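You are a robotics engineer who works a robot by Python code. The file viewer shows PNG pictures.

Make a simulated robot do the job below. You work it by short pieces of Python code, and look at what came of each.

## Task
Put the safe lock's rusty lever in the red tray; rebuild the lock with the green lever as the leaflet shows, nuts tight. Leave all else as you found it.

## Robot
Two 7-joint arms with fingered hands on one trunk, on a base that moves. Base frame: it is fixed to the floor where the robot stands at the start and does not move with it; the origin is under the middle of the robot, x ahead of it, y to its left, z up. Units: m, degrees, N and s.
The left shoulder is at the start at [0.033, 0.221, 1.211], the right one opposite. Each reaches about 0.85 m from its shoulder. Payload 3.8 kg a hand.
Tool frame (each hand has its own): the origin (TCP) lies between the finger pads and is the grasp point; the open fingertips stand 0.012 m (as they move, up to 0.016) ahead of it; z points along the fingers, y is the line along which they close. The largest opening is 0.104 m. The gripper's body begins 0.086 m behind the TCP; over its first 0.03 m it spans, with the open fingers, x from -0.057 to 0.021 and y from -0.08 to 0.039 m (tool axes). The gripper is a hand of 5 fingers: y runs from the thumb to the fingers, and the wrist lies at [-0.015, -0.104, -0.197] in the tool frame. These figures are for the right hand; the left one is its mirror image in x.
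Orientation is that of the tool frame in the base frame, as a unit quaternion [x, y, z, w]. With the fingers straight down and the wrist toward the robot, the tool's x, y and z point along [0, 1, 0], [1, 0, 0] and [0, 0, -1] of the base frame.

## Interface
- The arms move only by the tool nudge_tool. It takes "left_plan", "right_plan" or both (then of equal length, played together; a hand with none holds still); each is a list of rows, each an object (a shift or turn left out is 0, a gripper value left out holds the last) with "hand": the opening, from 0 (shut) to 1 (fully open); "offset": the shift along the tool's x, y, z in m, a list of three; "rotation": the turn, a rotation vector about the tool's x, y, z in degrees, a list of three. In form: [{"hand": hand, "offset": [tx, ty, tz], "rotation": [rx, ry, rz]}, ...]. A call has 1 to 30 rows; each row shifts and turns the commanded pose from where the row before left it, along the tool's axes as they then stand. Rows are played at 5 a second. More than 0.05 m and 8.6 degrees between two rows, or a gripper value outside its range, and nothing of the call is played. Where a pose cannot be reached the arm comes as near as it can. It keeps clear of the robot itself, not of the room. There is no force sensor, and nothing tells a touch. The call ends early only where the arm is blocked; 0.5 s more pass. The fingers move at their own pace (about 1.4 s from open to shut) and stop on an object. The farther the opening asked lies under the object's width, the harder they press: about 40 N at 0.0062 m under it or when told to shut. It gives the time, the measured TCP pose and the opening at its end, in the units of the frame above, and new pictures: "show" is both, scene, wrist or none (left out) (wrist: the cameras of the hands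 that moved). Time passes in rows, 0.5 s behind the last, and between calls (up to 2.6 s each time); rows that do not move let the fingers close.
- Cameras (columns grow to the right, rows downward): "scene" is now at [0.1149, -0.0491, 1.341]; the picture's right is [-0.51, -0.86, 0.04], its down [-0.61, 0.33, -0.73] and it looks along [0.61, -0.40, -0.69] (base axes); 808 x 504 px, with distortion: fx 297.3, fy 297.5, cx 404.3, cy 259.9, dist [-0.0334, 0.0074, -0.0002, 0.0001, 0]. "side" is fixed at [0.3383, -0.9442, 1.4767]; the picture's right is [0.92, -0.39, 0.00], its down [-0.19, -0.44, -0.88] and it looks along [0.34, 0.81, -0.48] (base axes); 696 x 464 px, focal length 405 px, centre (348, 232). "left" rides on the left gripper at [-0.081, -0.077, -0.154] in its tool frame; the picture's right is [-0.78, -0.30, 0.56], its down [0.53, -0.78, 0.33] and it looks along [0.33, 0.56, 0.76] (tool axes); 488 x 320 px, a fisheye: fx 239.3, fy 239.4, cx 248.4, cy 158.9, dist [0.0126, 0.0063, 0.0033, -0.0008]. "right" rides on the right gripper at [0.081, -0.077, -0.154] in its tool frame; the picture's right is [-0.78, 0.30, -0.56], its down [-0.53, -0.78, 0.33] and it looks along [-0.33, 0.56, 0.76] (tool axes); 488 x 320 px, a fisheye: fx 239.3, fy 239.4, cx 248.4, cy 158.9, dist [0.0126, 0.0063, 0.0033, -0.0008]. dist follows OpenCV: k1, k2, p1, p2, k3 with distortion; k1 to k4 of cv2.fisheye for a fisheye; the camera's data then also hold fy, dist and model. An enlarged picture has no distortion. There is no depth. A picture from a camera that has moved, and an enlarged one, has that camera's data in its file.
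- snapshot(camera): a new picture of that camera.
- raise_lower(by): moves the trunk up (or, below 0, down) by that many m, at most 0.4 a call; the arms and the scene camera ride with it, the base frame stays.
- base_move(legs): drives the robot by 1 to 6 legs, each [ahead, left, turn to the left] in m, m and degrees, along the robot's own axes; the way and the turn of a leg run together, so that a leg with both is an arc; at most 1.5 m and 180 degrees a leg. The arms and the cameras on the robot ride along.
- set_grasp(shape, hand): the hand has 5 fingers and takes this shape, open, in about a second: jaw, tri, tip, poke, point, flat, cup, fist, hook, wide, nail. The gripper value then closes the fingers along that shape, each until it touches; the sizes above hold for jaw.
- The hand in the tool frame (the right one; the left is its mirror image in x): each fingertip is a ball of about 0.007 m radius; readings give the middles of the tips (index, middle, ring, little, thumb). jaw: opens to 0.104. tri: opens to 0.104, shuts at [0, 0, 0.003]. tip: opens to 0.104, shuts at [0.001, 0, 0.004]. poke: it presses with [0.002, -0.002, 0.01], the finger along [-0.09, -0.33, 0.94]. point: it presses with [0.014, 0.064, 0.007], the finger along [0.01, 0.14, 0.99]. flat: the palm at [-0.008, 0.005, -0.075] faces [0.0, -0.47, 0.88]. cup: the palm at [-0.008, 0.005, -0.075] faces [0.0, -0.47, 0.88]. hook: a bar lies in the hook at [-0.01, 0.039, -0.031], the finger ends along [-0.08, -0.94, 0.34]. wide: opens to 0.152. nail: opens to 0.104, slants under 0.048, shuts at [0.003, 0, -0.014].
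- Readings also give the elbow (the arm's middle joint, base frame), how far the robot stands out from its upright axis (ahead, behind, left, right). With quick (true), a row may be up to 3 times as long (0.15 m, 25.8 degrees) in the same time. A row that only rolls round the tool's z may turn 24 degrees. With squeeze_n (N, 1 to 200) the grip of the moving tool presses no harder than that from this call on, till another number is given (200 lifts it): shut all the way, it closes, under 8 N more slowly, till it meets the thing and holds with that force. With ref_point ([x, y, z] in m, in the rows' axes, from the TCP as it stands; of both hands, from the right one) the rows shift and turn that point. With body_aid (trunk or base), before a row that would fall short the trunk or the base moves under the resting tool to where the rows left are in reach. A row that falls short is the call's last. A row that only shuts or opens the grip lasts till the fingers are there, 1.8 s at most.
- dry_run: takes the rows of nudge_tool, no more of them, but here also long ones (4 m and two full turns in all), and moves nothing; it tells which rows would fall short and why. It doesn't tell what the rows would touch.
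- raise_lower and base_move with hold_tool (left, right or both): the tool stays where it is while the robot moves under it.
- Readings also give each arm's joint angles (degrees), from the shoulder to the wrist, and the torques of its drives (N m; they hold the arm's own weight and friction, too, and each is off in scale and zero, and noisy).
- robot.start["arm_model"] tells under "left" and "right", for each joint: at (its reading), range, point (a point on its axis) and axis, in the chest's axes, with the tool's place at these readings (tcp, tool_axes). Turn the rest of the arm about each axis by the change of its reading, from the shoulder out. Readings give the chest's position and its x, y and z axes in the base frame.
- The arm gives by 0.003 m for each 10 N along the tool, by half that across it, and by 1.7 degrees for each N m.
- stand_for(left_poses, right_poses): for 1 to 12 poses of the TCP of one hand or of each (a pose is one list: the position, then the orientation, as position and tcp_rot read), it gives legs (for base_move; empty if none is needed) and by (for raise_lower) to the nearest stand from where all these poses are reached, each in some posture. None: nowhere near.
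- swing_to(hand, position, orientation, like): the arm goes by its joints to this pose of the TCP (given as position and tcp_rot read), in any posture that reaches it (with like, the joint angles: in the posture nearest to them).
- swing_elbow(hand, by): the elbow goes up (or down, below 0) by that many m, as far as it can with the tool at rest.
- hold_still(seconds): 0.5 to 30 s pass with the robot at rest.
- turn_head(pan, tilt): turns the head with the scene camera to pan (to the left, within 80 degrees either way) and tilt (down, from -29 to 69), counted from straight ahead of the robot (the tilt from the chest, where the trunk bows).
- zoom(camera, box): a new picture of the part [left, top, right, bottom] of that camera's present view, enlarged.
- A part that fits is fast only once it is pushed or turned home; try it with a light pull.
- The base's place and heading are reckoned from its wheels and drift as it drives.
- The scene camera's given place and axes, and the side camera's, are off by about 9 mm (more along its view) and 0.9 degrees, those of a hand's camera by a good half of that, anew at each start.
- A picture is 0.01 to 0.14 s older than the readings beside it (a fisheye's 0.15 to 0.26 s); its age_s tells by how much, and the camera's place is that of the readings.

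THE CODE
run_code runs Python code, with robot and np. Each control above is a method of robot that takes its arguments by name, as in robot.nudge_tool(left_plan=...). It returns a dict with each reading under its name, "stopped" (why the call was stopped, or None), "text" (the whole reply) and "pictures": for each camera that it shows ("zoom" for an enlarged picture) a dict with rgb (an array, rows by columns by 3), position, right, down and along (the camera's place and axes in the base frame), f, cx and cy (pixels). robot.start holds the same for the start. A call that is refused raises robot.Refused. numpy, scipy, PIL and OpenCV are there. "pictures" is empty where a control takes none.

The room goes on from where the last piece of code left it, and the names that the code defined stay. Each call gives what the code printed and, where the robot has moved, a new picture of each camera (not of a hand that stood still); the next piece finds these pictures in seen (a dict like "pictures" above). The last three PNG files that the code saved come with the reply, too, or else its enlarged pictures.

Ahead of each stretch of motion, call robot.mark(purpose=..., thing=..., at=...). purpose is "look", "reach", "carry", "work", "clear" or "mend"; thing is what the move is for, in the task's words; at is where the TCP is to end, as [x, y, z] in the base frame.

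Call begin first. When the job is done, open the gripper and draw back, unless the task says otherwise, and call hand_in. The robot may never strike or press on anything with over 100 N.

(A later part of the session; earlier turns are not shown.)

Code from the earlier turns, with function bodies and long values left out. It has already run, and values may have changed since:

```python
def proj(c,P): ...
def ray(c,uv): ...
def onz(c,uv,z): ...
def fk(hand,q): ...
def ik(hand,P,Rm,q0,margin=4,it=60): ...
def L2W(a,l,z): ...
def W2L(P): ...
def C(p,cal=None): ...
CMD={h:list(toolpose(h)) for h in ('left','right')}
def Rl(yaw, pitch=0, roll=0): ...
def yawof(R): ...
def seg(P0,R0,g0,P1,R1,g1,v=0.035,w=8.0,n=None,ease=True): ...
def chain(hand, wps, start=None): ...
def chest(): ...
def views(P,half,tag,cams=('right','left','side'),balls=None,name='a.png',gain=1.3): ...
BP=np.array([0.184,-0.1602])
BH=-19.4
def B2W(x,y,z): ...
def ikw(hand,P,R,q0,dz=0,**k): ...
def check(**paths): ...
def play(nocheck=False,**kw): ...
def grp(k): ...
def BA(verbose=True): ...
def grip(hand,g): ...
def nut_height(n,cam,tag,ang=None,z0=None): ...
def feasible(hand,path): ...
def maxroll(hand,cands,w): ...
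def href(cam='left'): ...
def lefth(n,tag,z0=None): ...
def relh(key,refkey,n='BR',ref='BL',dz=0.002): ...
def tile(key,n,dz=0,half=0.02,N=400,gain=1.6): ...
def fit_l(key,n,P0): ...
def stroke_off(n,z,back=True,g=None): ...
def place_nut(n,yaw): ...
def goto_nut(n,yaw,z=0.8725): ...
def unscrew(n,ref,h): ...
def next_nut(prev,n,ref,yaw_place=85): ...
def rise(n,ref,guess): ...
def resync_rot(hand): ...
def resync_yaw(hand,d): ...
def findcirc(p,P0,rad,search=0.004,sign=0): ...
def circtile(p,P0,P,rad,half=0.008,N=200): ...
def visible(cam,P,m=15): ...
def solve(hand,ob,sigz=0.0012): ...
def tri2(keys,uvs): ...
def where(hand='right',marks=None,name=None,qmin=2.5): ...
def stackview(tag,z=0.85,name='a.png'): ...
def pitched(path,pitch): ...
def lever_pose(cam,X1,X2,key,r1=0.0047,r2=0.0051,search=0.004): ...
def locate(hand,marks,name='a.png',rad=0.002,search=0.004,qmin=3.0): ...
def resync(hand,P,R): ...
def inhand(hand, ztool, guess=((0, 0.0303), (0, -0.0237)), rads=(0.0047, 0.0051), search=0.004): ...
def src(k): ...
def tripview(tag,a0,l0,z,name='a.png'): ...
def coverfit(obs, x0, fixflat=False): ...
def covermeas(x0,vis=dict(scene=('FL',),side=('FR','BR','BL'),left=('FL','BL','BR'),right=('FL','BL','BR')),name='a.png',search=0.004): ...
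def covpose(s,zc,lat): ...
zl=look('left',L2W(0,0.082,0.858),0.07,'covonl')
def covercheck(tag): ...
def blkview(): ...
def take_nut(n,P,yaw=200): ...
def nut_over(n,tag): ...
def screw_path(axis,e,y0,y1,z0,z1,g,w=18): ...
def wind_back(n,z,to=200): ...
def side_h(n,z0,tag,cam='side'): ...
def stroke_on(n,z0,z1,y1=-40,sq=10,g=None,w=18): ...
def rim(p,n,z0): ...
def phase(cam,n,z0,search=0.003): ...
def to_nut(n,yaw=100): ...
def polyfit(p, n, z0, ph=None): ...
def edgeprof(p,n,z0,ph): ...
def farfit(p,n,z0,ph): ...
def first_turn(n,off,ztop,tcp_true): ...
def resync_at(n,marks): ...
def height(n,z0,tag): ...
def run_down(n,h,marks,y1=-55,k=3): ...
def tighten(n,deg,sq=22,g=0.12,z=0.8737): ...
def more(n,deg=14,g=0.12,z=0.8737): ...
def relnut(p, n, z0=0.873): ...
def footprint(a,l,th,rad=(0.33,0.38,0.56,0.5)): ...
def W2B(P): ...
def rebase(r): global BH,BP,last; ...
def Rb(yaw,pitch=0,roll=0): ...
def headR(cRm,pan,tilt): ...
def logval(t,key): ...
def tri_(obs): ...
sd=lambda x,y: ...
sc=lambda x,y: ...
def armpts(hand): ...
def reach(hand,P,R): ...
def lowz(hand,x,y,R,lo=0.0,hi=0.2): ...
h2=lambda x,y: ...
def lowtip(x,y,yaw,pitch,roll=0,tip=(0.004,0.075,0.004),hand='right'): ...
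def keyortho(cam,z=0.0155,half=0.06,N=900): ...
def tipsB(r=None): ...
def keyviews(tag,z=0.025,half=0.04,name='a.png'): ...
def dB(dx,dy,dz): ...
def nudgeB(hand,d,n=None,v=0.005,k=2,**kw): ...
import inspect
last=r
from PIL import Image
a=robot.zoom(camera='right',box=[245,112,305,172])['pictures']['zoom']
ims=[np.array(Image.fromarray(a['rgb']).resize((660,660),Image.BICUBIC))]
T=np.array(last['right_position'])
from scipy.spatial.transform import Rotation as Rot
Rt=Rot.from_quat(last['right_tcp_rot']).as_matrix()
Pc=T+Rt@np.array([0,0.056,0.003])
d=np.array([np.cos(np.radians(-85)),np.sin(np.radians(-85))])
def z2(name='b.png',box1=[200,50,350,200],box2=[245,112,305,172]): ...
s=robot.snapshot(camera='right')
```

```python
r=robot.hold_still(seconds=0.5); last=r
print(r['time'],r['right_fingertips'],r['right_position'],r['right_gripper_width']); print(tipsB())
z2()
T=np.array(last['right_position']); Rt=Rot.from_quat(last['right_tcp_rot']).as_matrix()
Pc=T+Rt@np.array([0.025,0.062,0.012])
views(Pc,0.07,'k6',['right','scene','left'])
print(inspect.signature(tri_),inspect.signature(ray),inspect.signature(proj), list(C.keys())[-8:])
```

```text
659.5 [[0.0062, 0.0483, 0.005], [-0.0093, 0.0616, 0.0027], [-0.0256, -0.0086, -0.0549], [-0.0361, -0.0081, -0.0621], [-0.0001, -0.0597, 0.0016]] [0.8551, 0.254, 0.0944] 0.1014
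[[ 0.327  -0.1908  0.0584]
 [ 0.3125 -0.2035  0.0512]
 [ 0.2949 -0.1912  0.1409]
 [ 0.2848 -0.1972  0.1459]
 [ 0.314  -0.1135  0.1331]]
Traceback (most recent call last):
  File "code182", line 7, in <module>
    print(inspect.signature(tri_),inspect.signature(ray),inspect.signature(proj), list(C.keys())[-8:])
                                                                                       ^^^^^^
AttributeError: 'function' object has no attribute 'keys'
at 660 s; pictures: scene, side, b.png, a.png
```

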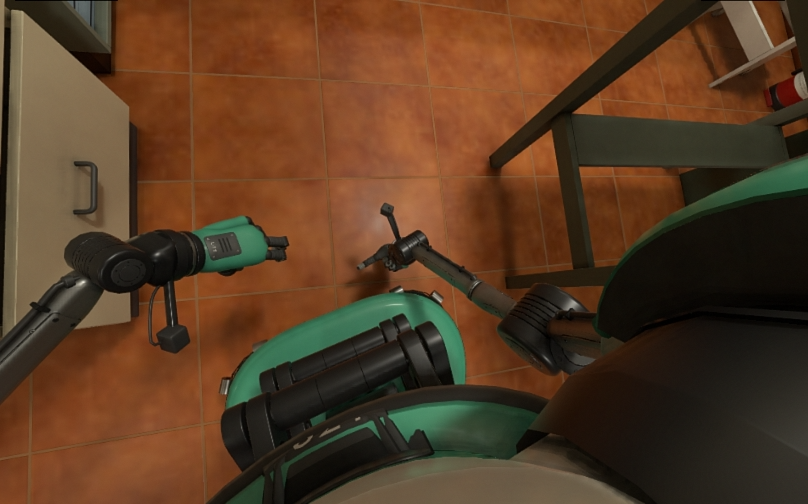

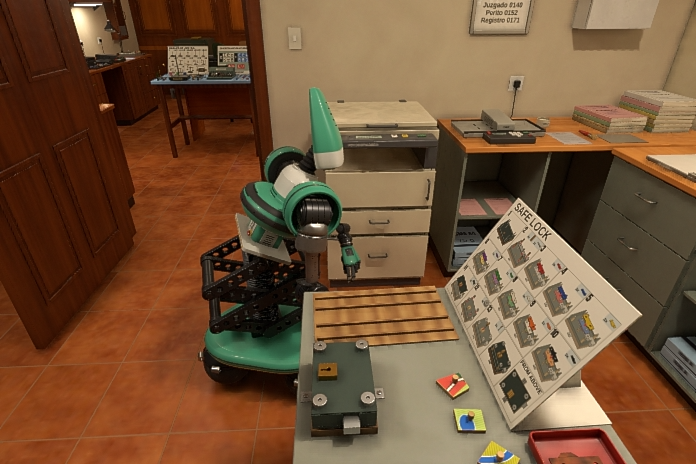

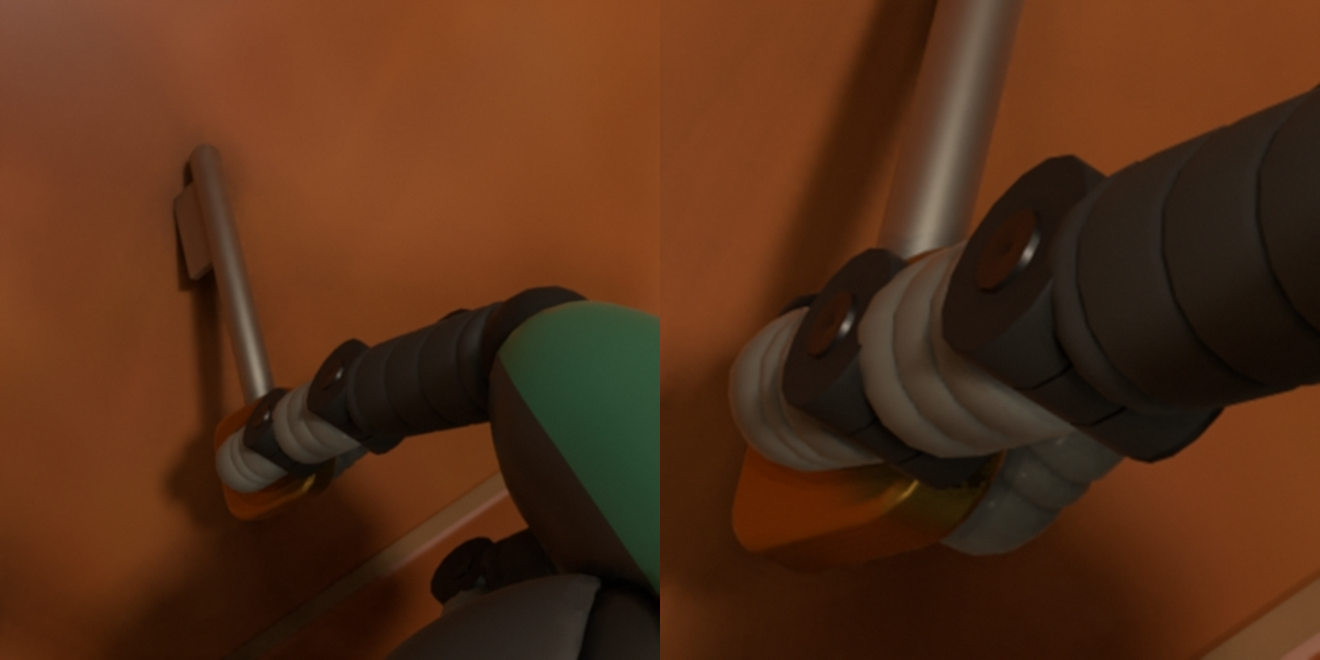

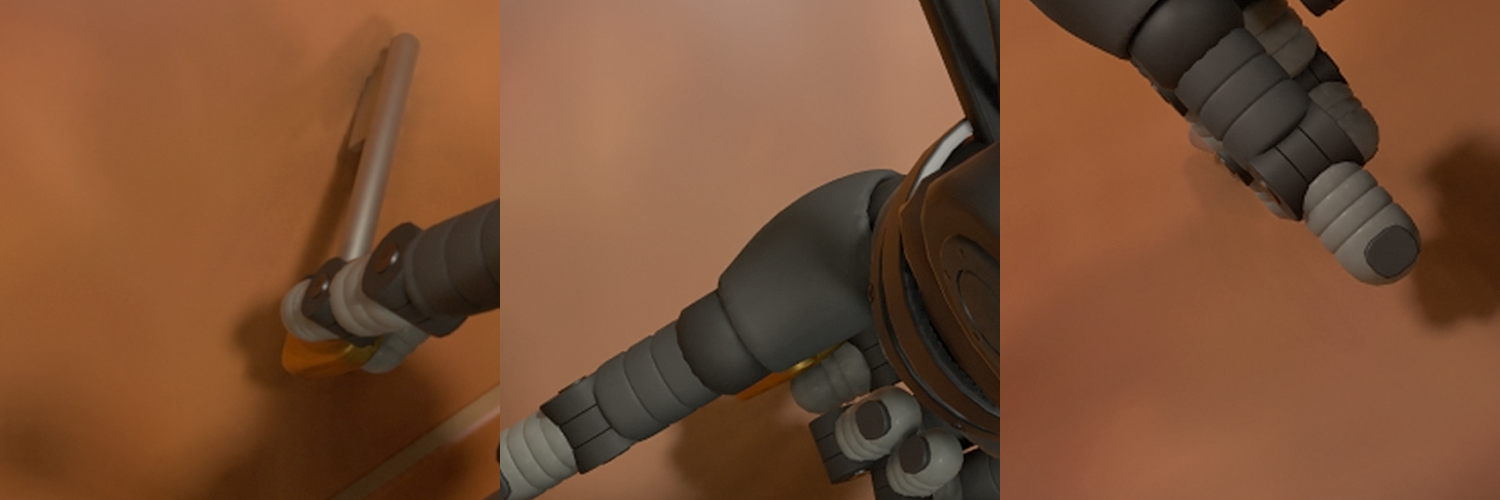

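```python
ims=[]
for i in range(3):
    a=robot.zoom(camera='right',box=[200,50,350,200])['pictures']['zoom']
    ims.append(np.array(Image.fromarray(a['rgb']).resize((600,600),Image.BICUBIC)))
Image.fromarray(np.hstack(ims)).save('b.png')
```

```text
at 660 s; pictures: b.png
```

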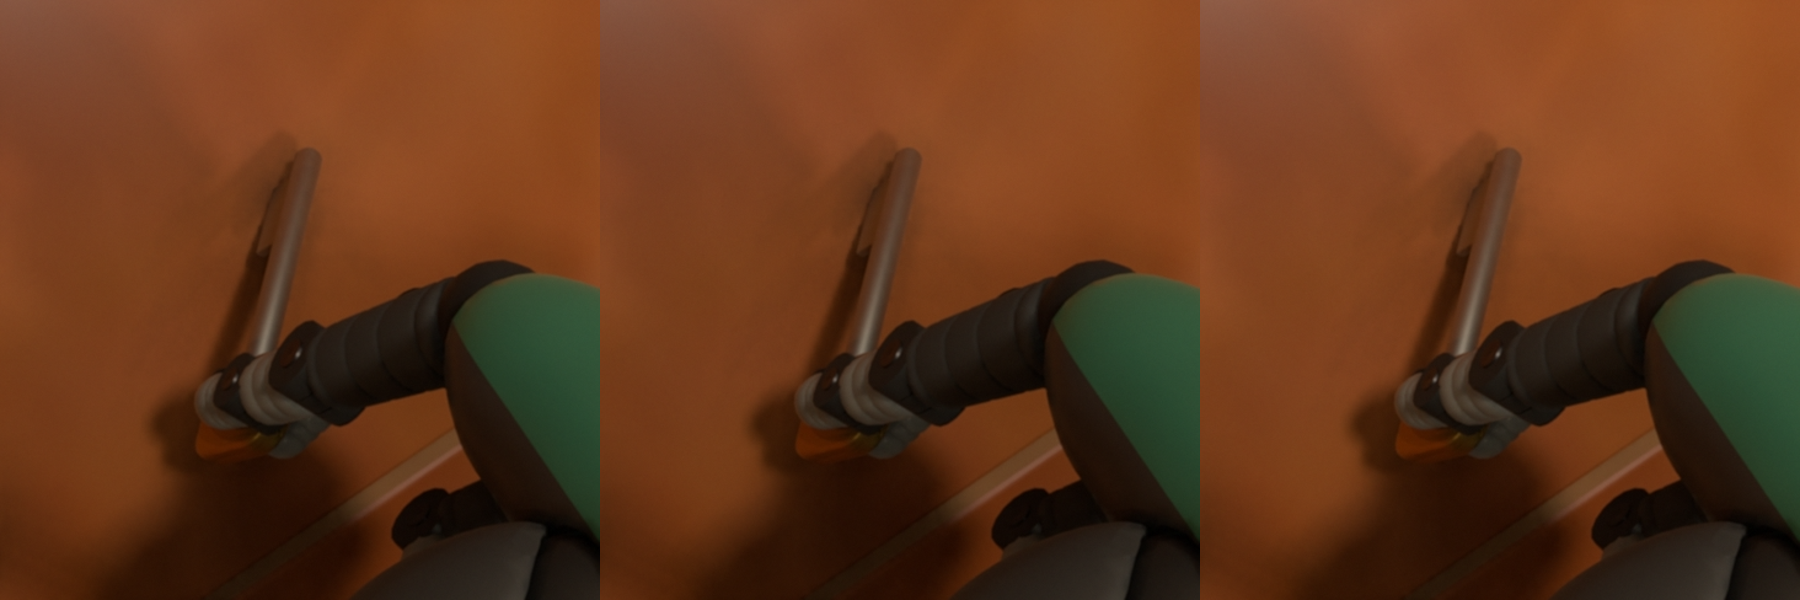

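```python
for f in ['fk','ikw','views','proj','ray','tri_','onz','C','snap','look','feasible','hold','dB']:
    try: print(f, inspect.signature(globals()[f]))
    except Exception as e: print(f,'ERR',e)
am=robot.start['arm_model']['right']
print(am if not isinstance(am,dict) else {k:v for k,v in am.items()})
print(armpts('right'))
print(last['right_joint angles'], BP, BH)
import dis
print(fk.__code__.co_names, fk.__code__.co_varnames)
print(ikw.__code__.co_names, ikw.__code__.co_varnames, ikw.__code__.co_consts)
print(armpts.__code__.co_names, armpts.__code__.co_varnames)
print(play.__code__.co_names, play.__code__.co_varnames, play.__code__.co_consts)
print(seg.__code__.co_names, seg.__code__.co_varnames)
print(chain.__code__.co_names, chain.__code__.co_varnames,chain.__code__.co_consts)
z2()
```

```text
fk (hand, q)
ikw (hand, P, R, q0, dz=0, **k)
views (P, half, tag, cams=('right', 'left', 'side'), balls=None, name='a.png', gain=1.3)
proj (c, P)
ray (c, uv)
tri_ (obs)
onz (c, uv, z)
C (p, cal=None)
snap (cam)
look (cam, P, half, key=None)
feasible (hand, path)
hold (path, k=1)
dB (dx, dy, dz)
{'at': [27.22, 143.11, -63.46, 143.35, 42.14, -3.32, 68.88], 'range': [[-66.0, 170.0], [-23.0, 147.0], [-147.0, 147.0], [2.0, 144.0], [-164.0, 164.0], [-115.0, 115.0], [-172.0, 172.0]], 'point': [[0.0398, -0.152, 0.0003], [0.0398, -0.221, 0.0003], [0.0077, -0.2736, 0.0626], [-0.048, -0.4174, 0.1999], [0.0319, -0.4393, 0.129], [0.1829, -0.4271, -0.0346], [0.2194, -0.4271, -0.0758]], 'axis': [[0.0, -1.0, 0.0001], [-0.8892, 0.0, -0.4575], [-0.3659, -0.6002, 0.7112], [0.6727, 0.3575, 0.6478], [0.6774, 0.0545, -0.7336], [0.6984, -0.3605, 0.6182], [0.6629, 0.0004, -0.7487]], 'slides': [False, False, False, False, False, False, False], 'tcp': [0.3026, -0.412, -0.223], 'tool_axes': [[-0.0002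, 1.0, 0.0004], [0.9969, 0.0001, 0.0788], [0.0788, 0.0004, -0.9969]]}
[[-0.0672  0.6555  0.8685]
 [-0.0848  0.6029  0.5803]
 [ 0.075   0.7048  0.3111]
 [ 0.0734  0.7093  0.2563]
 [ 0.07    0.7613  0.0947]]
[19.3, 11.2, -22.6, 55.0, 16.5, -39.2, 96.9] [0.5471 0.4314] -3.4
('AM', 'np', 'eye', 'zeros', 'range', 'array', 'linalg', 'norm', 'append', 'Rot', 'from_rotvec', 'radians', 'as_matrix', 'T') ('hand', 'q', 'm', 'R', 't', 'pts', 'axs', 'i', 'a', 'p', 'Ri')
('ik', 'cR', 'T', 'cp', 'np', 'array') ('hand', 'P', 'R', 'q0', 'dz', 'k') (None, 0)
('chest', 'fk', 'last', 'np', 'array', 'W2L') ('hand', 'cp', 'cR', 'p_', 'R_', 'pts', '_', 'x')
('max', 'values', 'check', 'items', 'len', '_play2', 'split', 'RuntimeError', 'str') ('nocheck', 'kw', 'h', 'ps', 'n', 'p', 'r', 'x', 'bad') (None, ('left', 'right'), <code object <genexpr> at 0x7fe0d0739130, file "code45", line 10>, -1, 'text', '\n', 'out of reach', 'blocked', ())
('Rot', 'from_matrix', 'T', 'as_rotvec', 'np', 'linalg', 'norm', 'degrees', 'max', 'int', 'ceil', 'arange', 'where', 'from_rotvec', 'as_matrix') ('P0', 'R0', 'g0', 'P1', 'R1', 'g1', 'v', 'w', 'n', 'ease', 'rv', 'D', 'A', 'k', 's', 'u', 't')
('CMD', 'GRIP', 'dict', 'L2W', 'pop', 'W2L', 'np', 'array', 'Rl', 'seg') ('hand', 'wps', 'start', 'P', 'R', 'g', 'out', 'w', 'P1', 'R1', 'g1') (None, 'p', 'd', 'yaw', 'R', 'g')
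at 660 s; pictures: b.png
```

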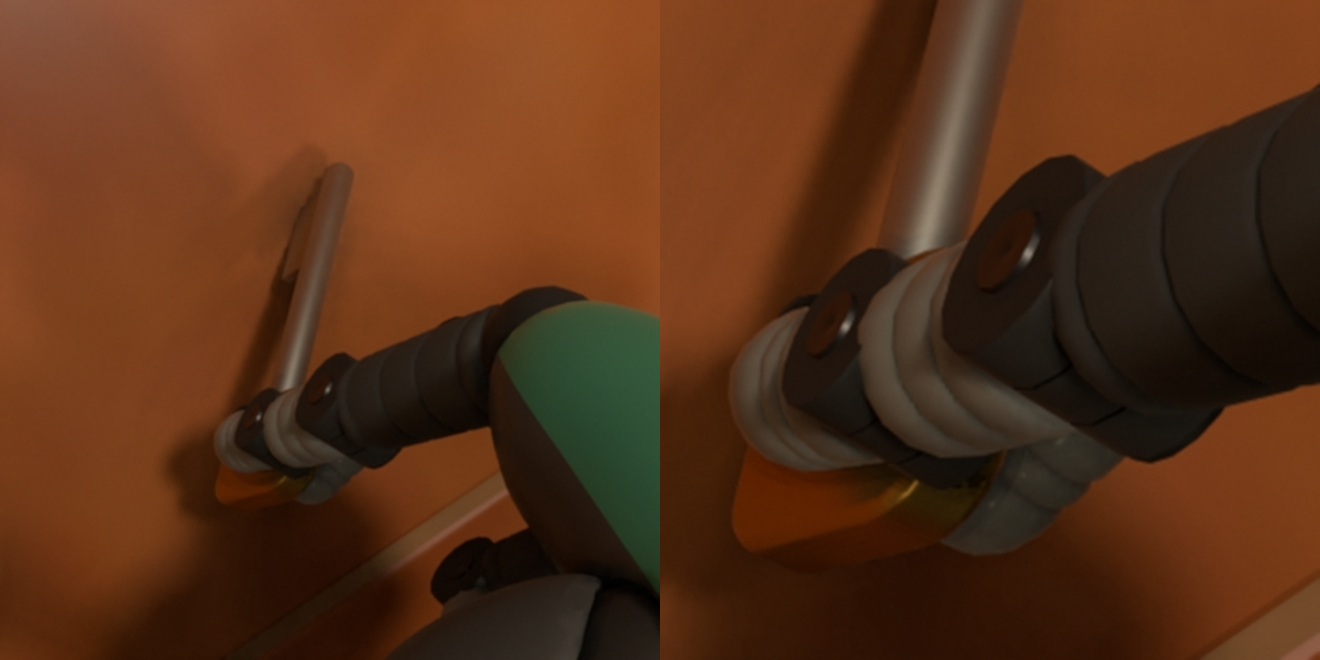

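```python
sp=robot.snapshot(camera='scene')['pictures']['scene']
zp=robot.zoom(camera='scene',box=[470,0,808,330])['pictures']['zoom']
im=Image.fromarray(zp['rgb']); print(im.size)
arr=np.clip(np.array(im).astype(float)*1.8,0,255).astype(np.uint8)
Image.fromarray(arr).resize((im.size[0]*2,im.size[1]*2),Image.BICUBIC).save('a.png')
cz=C(zp); print(type(cz), cz.keys() if isinstance(cz,dict) else '')
zl=robot.zoom(camera='left',box=[80,0,340,130])['pictures']['zoom']
arr=np.clip(np.array(zl['rgb']).astype(float)*1.8,0,255).astype(np.uint8)
im=Image.fromarray(arr); print(im.size); im.resize((im.size[0]*2,im.size[1]*2),Image.BICUBIC).save('b.png')
czl=C(zl)
```

```text
(808, 507)
Traceback (most recent call last):
  File "code185", line 6, in <module>
    cz=C(zp); print(type(cz), cz.keys() if isinstance(cz,dict) else '')
  File "code12", line 5, in C
    x=(cal or CAL)[p['cam']]; R=camR(p); q=dict(p)
                   ~^^^^^^^
KeyError: 'cam'
at 660 s; pictures: a.png
```

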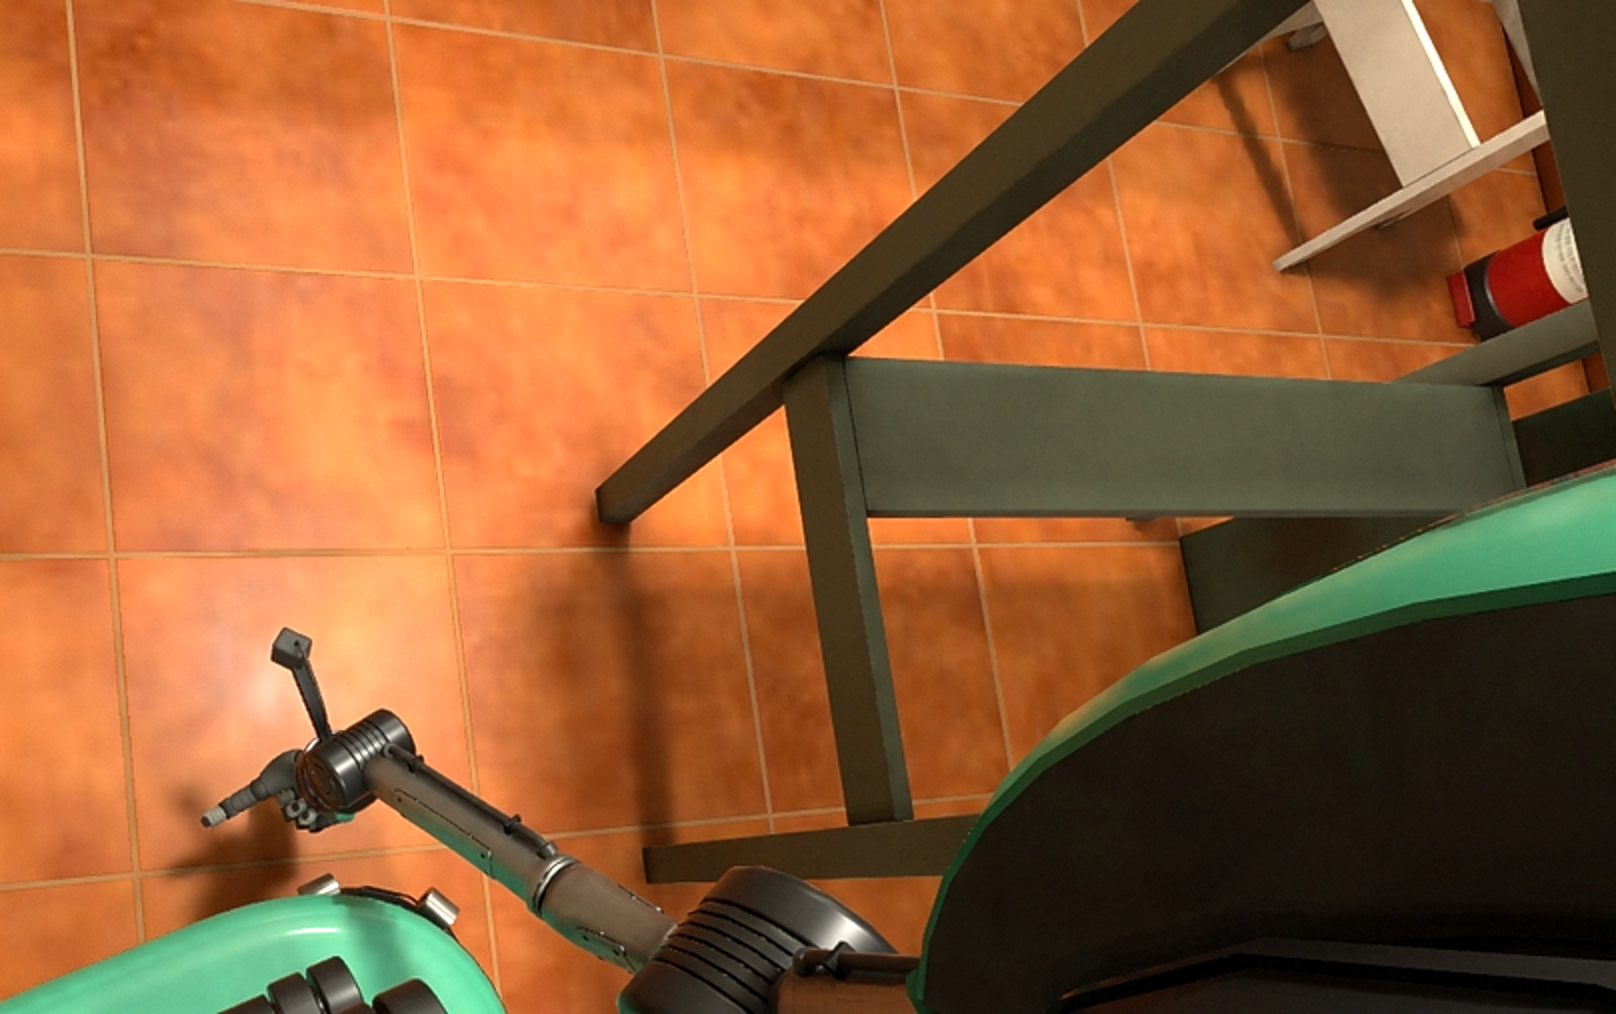

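```python
zp['cam']='scene'; cz=C(zp)
def fl(uv,z=0): return W2L(onz(cz,(uv[0]/2,uv[1]/2),z))
print('back leg foot',[np.round(fl(u),3) for u in [(597,490),(601,521),(630,523)]])
print('front leg foot',[np.round(fl(u),3) for u in [(643,849),(648,883)]])
# height: stretcher outer face meets legs
for z in [0.3,0.35,0.38,0.40,0.42,0.45,0.5]:
    print(z,[np.round(fl(u,z)[:2],3) for u in [(815,356),(846,358),(868,514),(913,820),(893,820),(1498,388),(1400,516)]])
for z in [0.3,0.33,0.35,0.38,0.4]:
    print('lower',z,[np.round(fl(u,z)[:2],3) for u in [(783,380),(849,824)]])
```

```text
back leg foot [array([0.428, 0.292, 0.   ]), array([0.389, 0.292, 0.   ]), array([0.386, 0.253, 0.   ])]
front leg foot [array([-0.013,  0.291,  0.   ]), array([-0.053,  0.29 ,  0.   ])]
0.3 [array([0.415, 0.242]), array([0.415, 0.208]), array([0.266, 0.211]), array([-0.01 ,  0.213]), array([-0.009,  0.233]), array([ 0.419, -0.682]), array([ 0.266, -0.476])]
0.35 [array([0.381, 0.291]), array([0.381, 0.26 ]), array([0.244, 0.262]), array([-0.011,  0.264]), array([-0.009,  0.283]), array([ 0.385, -0.56 ]), array([ 0.244, -0.37 ])]
0.38 [array([0.361, 0.321]), array([0.361, 0.291]), array([0.231, 0.293]), array([-0.011,  0.295]), array([-0.009,  0.313]), array([ 0.365, -0.487]), array([ 0.231, -0.307])]
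0.4 [array([0.347, 0.34 ]), array([0.347, 0.312]), array([0.222, 0.314]), array([-0.011,  0.316]), array([-0.01 ,  0.333]), array([ 0.351, -0.438]), array([ 0.222, -0.265])]
0.42 [array([0.334, 0.36 ]), array([0.334, 0.333]), array([0.213, 0.335]), array([-0.011,  0.337]), array([-0.01 ,  0.353]), array([ 0.337, -0.389]), array([ 0.213, -0.222])]
0.45 [array([0.314, 0.39 ]), array([0.313, 0.364]), array([0.2  , 0.366]), array([-0.011,  0.367]), array([-0.01 ,  0.383]), array([ 0.317, -0.316]), array([ 0.2  , -0.159])]
0.5 [array([0.28 , 0.439]), array([0.28 , 0.416]), array([0.178, 0.418]), array([-0.012,  0.419]), array([-0.01 ,  0.433]), array([ 0.283, -0.194]), array([ 0.178, -0.053])]
lower 0.3 [array([0.391, 0.28 ]), array([-0.009,  0.279])]
lower 0.33 [array([0.371, 0.307]), array([-0.009,  0.307])]
lower 0.35 [array([0.359, 0.326]), array([-0.009,  0.325])]
lower 0.38 [array([0.34 , 0.354]), array([-0.009,  0.353])]
lower 0.4 [array([0.327, 0.372]), array([-0.01 ,  0.372])]
at 660 s; pictures: none, as the robot has not moved
```

```python
def zz(cam,box,name,gain=1.8,k=2):
    p=robot.zoom(camera=cam,box=box)['pictures']['zoom']; p['cam']=cam
    arr=np.clip(np.array(p['rgb']).astype(float)*gain,0,255).astype(np.uint8)
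    im=Image.fromarray(arr); im.resize((int(im.size[0]*k),int(im.size[1]*k)),Image.BICUBIC).save(name)
    return C(p)
czs=zz('scene',[640,0,808,260],'a.png',2.5)
czl=zz('left',[70,0,340,130],'b.png',2.0,3)
czd=zz('side',[250,250,480,464],'c.png',1.3,2)
print(czs['rgb'].shape,czl['rgb'].shape,czd['rgb'].shape)
def pl(c,p,k=2): return np.round(np.array(proj(c,L2W(*p)))*k)
for p in [(0.33,0.33,0.8),(0.2,0.33,0.8),(0.33,0.33,0.76),(0.33,0.285,0.76),(0.33,0.285,0.70),(0.33,0.285,0.65)]:
    print(p,pl(czs,p))
for p in [(0.389,0.292,0),(0.386,0.253,0),(0.386,0.28,0.30),(0.386,0.28,0.345),(0.246,0.255,0.345)]:
    print(p,pl(czl,p,3))
```

```text
(507, 808, 3) (488, 488, 3) (464, 696, 3)
(0.33, 0.33, 0.8) [[1801. -411.]]
(0.2, 0.33, 0.8) [[1929.   53.]]
(0.33, 0.33, 0.76) [[1556. -226.]]
(0.33, 0.285, 0.76) [[1654. -198.]]
(0.33, 0.285, 0.7) [[1372.   -0.]]
(0.33, 0.285, 0.65) [[1194.  125.]]
(0.389, 0.292, 0) [[920. 867.]]
(0.386, 0.253, 0) [[922. 839.]]
(0.386, 0.28, 0.3) [[669. 607.]]
(0.386, 0.28, 0.345) [[617. 555.]]
(0.246, 0.255, 0.345) [[748. 397.]]
at 660 s; pictures: a.png, b.png, c.png
```

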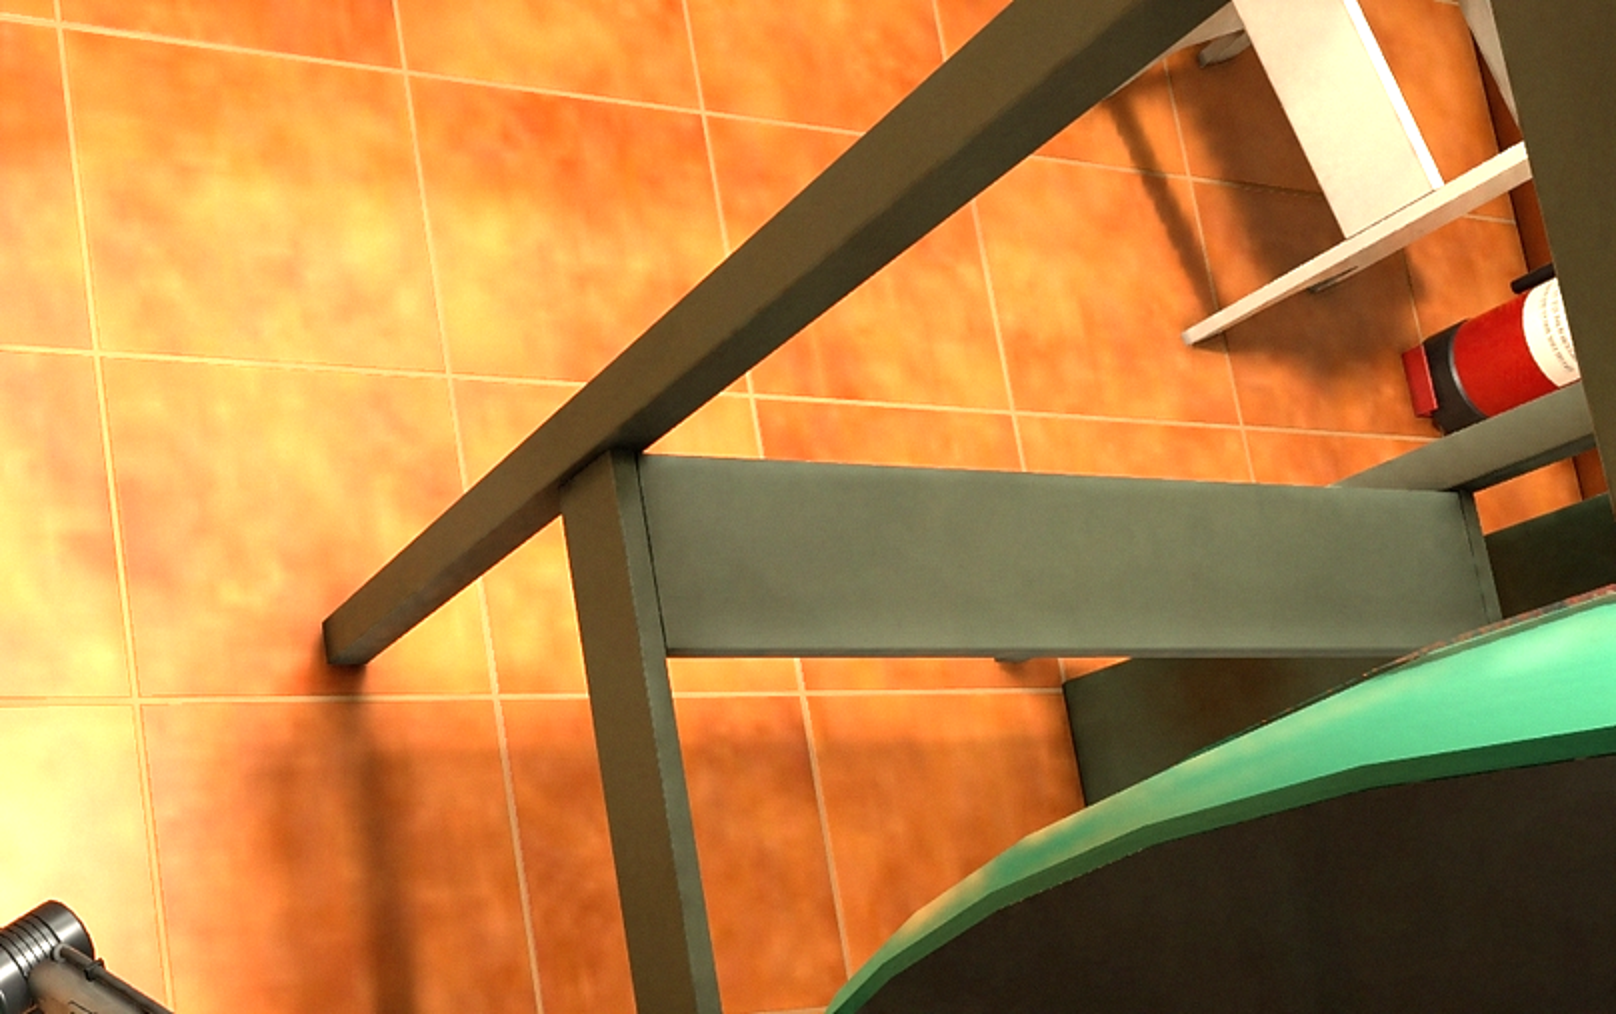

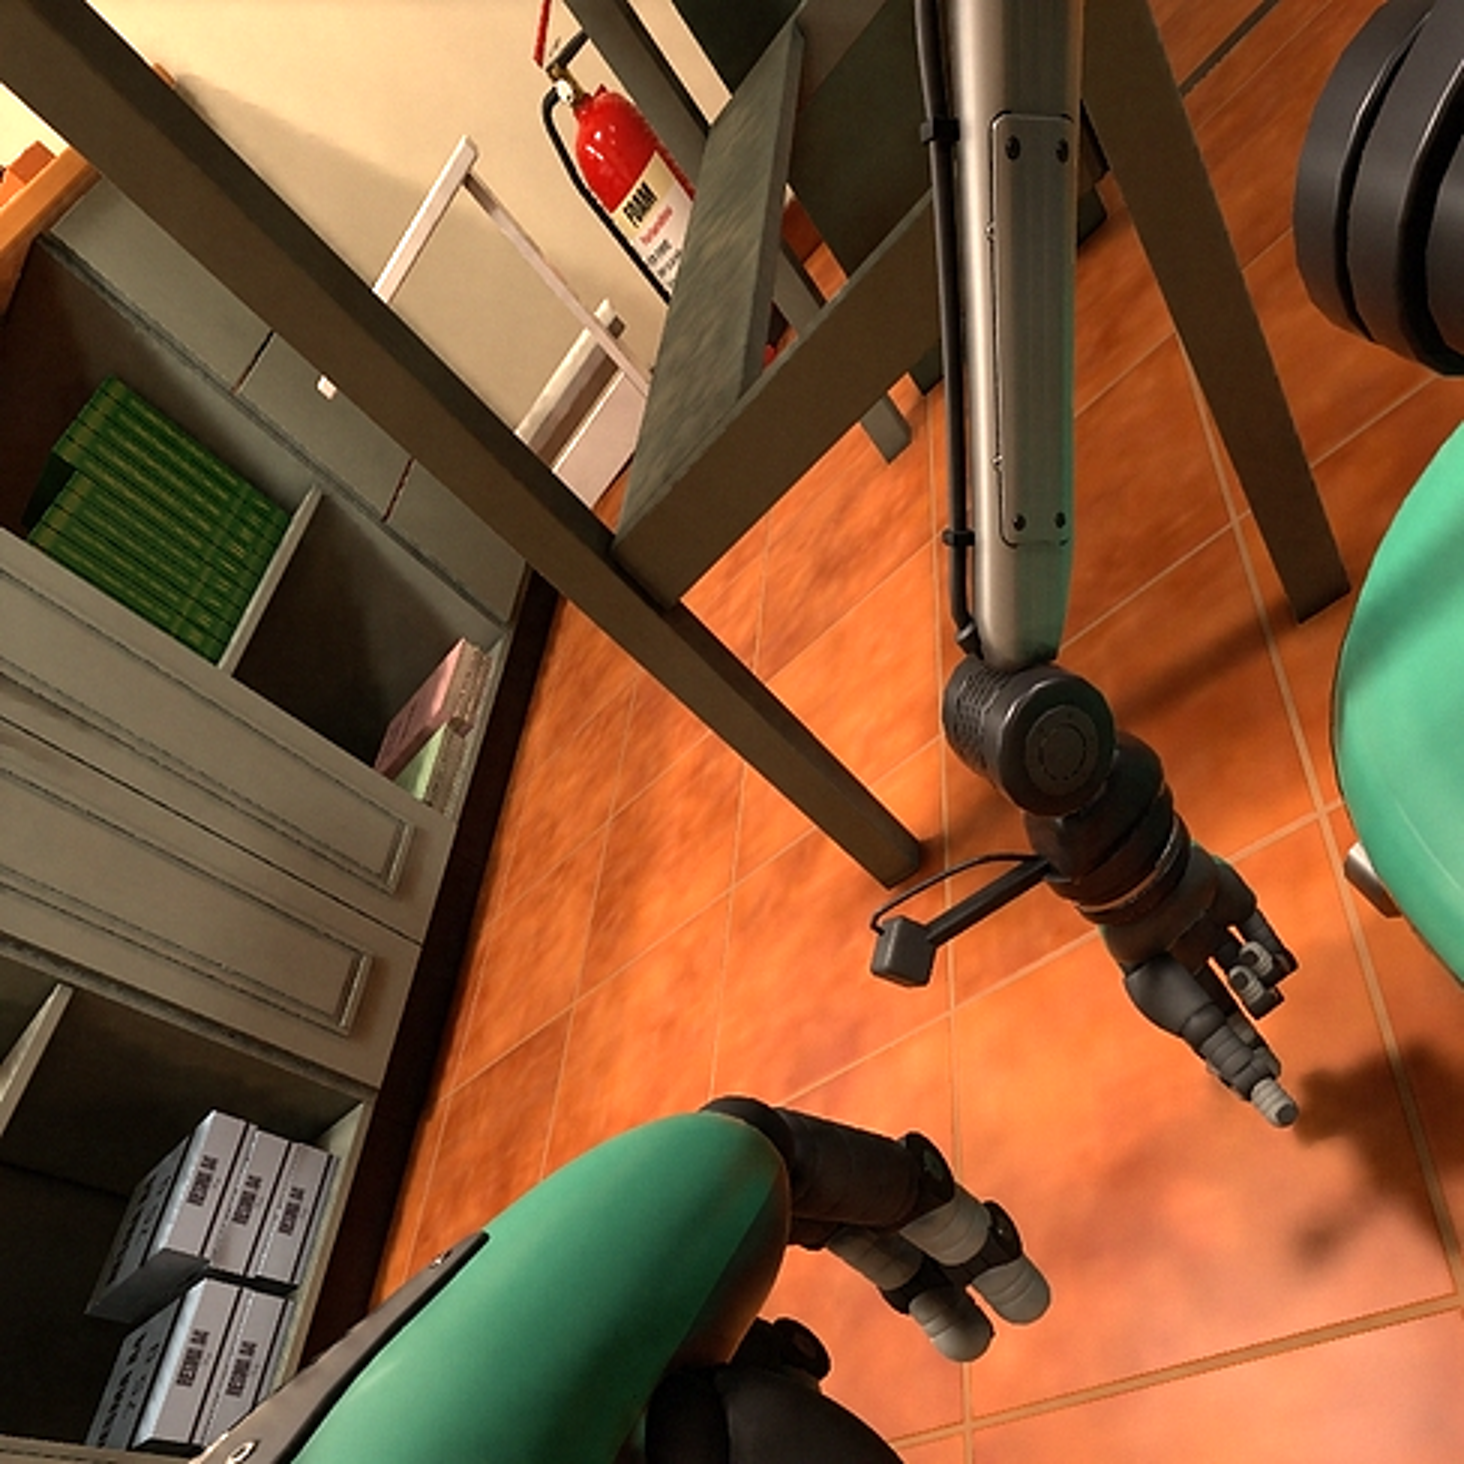

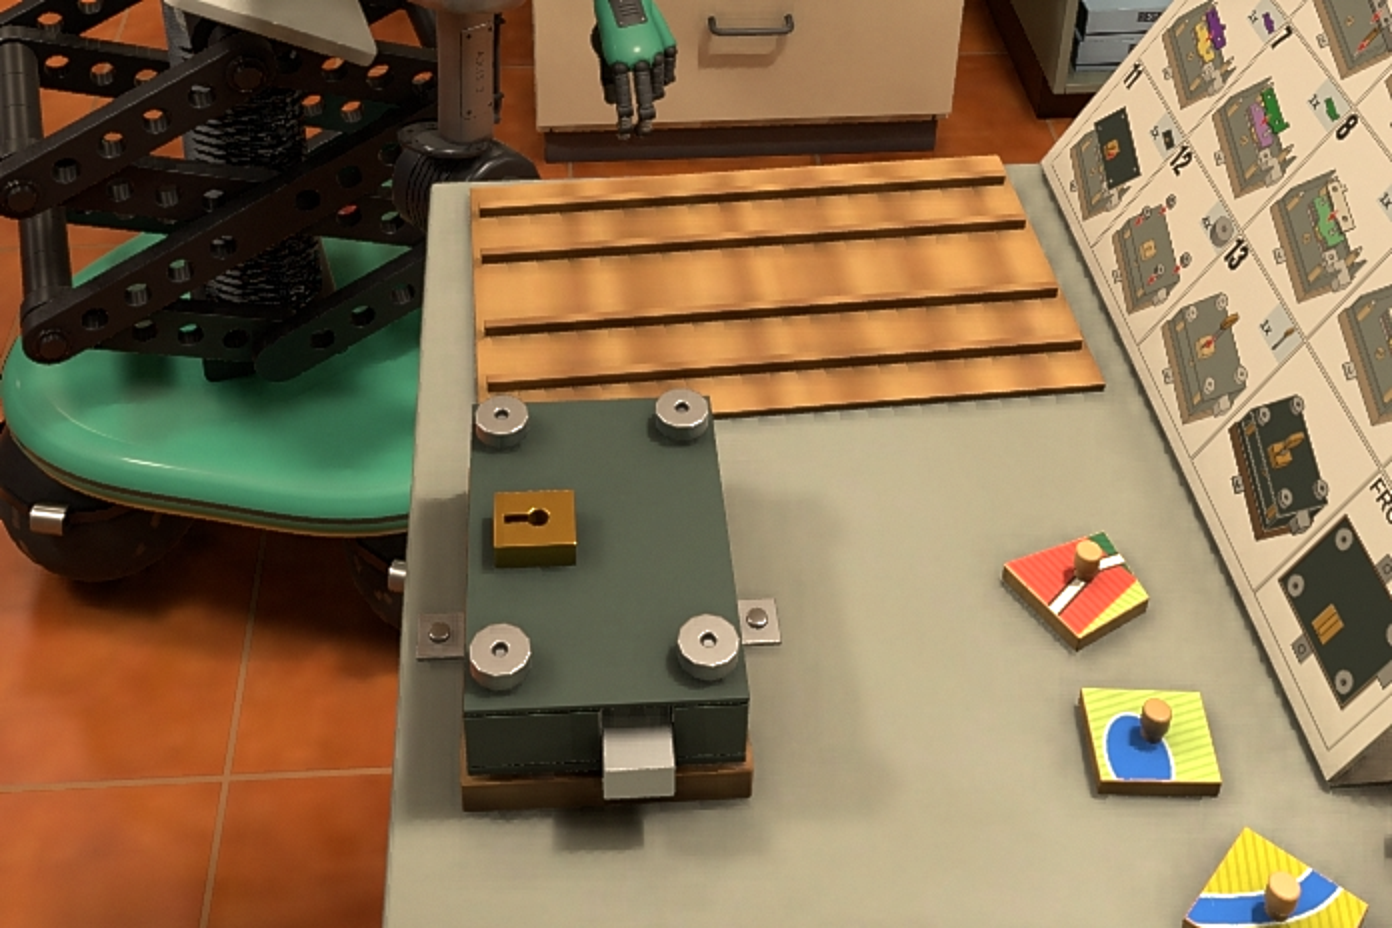

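```python
for us,ul in [((610,450),(612,549)),((668,655),(738,402)),((562,488),(665,610)),((1475,492),(712,125)),((328,665),(917,873))]:
    o=tri_([(czs,(us[0]/2,us[1]/2)),(czl,(ul[0]/3,ul[1]/3))])
    P=o[0] if isinstance(o,tuple) else o
    print(np.round(W2L(P),4), o[1:] if isinstance(o,tuple) else '')
# apron lower edge
for z in [0.70,0.72,0.73,0.74,0.76]:
    print(z,[np.round(W2L(onz(czs,(u[0]/2,u[1]/2),z))[:2],3) for u in [(1492,0),(1612,480)]])
cp,cR=chest()
q=np.array(last['right_joint angles'])
o=fk('right',q); print([np.shape(x) for x in o])
print(cR@o[0]+cp, last['right_position'], CMD['right'][0])
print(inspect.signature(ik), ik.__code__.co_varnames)
d=robot.dry_run(right_plan=[{'offset':[0,-0.03,-0.03]}]); print(d['text'][:800], d.keys())
```

```text
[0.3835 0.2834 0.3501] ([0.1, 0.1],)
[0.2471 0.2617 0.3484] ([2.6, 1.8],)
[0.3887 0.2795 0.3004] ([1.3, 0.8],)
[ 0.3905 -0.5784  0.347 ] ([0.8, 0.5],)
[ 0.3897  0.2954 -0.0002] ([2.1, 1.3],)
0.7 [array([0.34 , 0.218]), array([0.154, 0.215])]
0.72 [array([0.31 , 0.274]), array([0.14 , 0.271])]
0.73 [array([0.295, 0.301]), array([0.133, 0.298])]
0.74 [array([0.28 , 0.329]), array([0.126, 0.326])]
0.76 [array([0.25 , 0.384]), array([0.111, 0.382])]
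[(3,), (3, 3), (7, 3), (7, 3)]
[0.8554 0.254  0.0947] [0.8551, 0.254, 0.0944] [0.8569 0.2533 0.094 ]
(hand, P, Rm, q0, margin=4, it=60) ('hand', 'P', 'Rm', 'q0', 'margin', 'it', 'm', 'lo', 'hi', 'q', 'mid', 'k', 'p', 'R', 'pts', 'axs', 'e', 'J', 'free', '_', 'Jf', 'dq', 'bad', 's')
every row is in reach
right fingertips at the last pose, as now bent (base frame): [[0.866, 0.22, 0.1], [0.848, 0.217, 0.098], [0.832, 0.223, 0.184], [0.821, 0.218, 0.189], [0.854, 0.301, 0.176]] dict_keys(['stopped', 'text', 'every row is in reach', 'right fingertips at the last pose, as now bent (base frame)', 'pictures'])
at 660 s; pictures: scene, side
```

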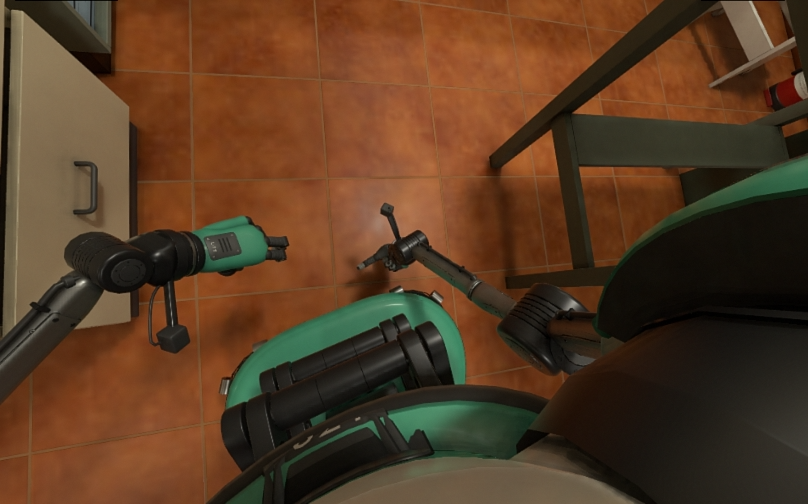

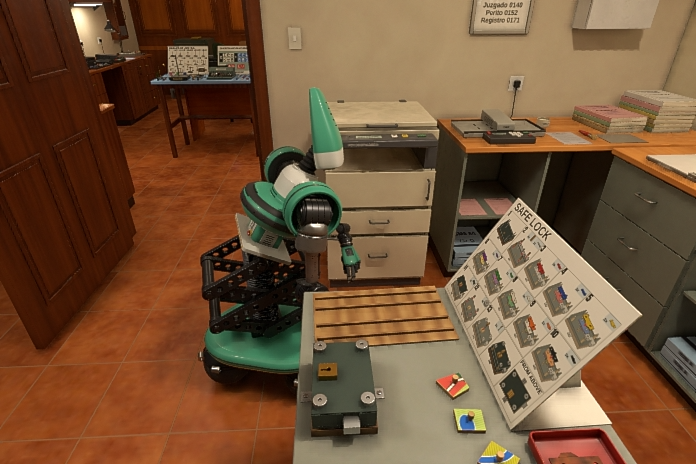

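```python
from scipy.interpolate import CubicSpline, PchipInterpolator
FT=np.array([0,0.059,0.004])
def boxd(p,lo,hi):
    p=np.array(p); return np.linalg.norm(np.maximum(0,np.maximum(np.array(lo)-p,p-np.array(hi))))
OB={'top':((-0.09,-0.7,0.762),(0.47,0.335,0.815)),'apron':((-0.05,0.26,0.715),(0.43,0.29,0.77)),'legB':((0.385,0.25,0),(0.43,0.297,0.77)),'legF':((-0.055,0.25,0),(-0.01,0.297,0.77)),'rail':((-0.02,0.258,0.298),(0.39,0.285,0.35)),'board':((0.246,-0.58,0.33),(0.39,0.27,0.35))}
def armclear(hand,q,extra=()):
    cp,cR=chest(); p,R,pts,axs=fk(hand,q)
    W=[np.array(W2L(cR@x+cp)) for x in pts]; Rw=cR@R; pw=cR@p+cp
    sg=1 if hand=='right' else -1
    balls=[('elbow',W[3],0.065)]+[('upper',W[1]+(W[3]-W[1])*t,0.05) for t in (0.5,0.75)]+[('fore',W[3]+(W[5]-W[3])*t,0.04) for t in (0.25,0.5,0.75)]+[('wrist',W[5],0.05)]
    balls+=[('cam',np.array(W2L(pw+Rw@np.array([sg*0.081,-0.077,-0.154]))),0.025)]+[(n,np.array(W2L(pw+Rw@np.array(x))),r) for n,x,r in extra]
    best=min(((boxd(c,*b)-r,n,k) for n,c,r in balls for k,b in OB.items()))
    return best,W[3],W[5]
P0,R0=CMD['right']; F0=np.array(W2L(P0+R0@FT)); print(F0, yawof(R0))
print(np.degrees(Rot.from_matrix(R0.T@Rl(-68.9,-42)).as_rotvec()))
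# check IK against last real lift
qa=np.array([28.5,6.2,-24.0,34.8,19.1,-29.7,92.8]); p,R,_,_=fk('right',last['right_joint angles'])
print(ik('right',p,R,qa))
way=np.array([list(F0)+[-42],[0.095,0.685,0.13,-38],[0.17,0.56,0.33,-22],[0.25,0.40,0.45,-8],[0.30,0.26,0.46,0],[0.325,0.18,0.445,0]])
s=np.r_[0,np.cumsum(np.linalg.norm(np.diff(way[:,:3],axis=0),axis=1))]; print(s)
sp_=PchipInterpolator(s,way)
def poseF(F,yaw,pitch):
    R=Rl(yaw,pitch); return L2W(*F)-R@FT,R
q=np.array(last['right_joint angles'])
for u in np.linspace(0,s[-1],16):
    w=sp_(u); P,R=poseF(w[:3],-68.9,w[3]); o=ikw('right',P,R,q); q=np.array(o[0])
    b,E,Wr=armclear('right',q,[('thumb',(0,-0.059,0.002),0.009)])
    print(np.round(w,3),np.round(q),np.round(o[1:],4),round(b[0],3),b[1:],np.round(E,3),np.round(Wr,3))
```

```text
[0.0865 0.7227 0.0516] -68.8761848922529
[0.     0.0159 0.0177]
(array([ 19.4213,  11.4821, -23.1729,  55.0001,  16.7432, -39.1216,  97.316 ]), np.float64(7.8758786379983e-06))
[0.     0.0874 0.3349 0.5503 0.6993 0.7845]
[  0.087   0.723   0.052 -42.   ] [ 20.  11. -23.  54.  17. -39.  97.] [0.] 0.243 ('elbow', 'legF') [-0.083  0.604  0.58 ] [0.077 0.705 0.311]
[  0.091   0.701   0.099 -39.73 ] [ 11.  17. -21.  74.  14. -49. 102.] [0.] 0.209 ('elbow', 'legF') [-0.114  0.565  0.593] [0.078 0.693 0.359]
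[  0.098   0.677   0.145 -37.077] [  5.  21. -18.  88.  12. -56. 105.] [0.0001] 0.185 ('elbow', 'legF') [-0.132  0.535  0.609] [0.08  0.68  0.404]
[  0.11    0.653   0.19  -33.961] [  0.  26. -16.  99.  11. -63. 107.] [0.] 0.164 ('elbow', 'top') [-0.141  0.51   0.624] [0.087 0.669 0.448]
[  0.126   0.628   0.235 -30.527] [ -3.  29. -12. 108.  11. -70. 108.] [0.] 0.14 ('elbow', 'top') [-0.143  0.49   0.639] [0.098 0.659 0.491]
[  0.144   0.601   0.277 -26.946] [ -5.  33.  -8. 116.  12. -76. 109.] [0.] 0.117 ('elbow', 'top') [-0.14   0.471  0.652] [0.11  0.647 0.53 ]
[  0.163   0.572   0.316 -23.39 ] [ -7.  37.  -3. 121.  13. -81. 108.] [0.] 0.096 ('elbow', 'top') [-0.135  0.455  0.665] [0.123 0.633 0.565]
[  0.181   0.54    0.351 -19.953] [ -9.  40.   3. 125.  16. -84. 107.] [0.] 0.073 ('elbow', 'top') [-0.13   0.439  0.68 ] [0.136 0.614 0.596]
[  0.2     0.504   0.388 -16.452] [-12.  44.  10. 127.  19. -87. 105.] [0.] 0.051 ('elbow', 'top') [-0.125  0.425  0.697] [0.15  0.592 0.628]
[  0.22    0.465   0.421 -12.973] [-14.  46.  18. 128.  22. -88. 102.] [0.] 0.033 ('elbow', 'top') [-0.121  0.413  0.712] [0.165 0.566 0.654]
[ 0.24   0.423  0.444 -9.642] [-16.  48.  25. 125.  24. -88.  99.] [0.] 0.021 ('elbow', 'top') [-0.118  0.406  0.723] [0.18  0.536 0.67 ]
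[ 0.259  0.378  0.453 -6.391] [-17.  50.  29. 120.  24. -85.  95.] [0.] 0.013 ('elbow', 'top') [-0.113  0.401  0.729] [0.194 0.504 0.671]
[ 0.277  0.329  0.457 -2.731] [-17.  51.  31. 114.  23. -80.  92.] [0.] 0.006 ('elbow', 'top') [-0.107  0.398  0.734] [0.207 0.467 0.666]
[ 0.294  0.279  0.46  -0.244] [-16.  53.  33. 105.  23. -75.  88.] [0.0001] -0.001 ('elbow', 'top') [-0.097  0.394  0.739] [0.221 0.425 0.662]
[0.31  0.229 0.457 0.   ] [-13.  56.  33.  95.  27. -68.  83.] [0.0002] -0.007 ('elbow', 'top') [-0.08   0.39   0.744] [0.237 0.376 0.658]
[0.325 0.18  0.445 0.   ] [ -8.  60.  28.  81.  31. -61.  78.] [0.] -0.011 ('elbow', 'top') [-0.055  0.388  0.749] [0.252 0.327 0.646]
at 660 s; pictures: none, as the robot has not moved
```

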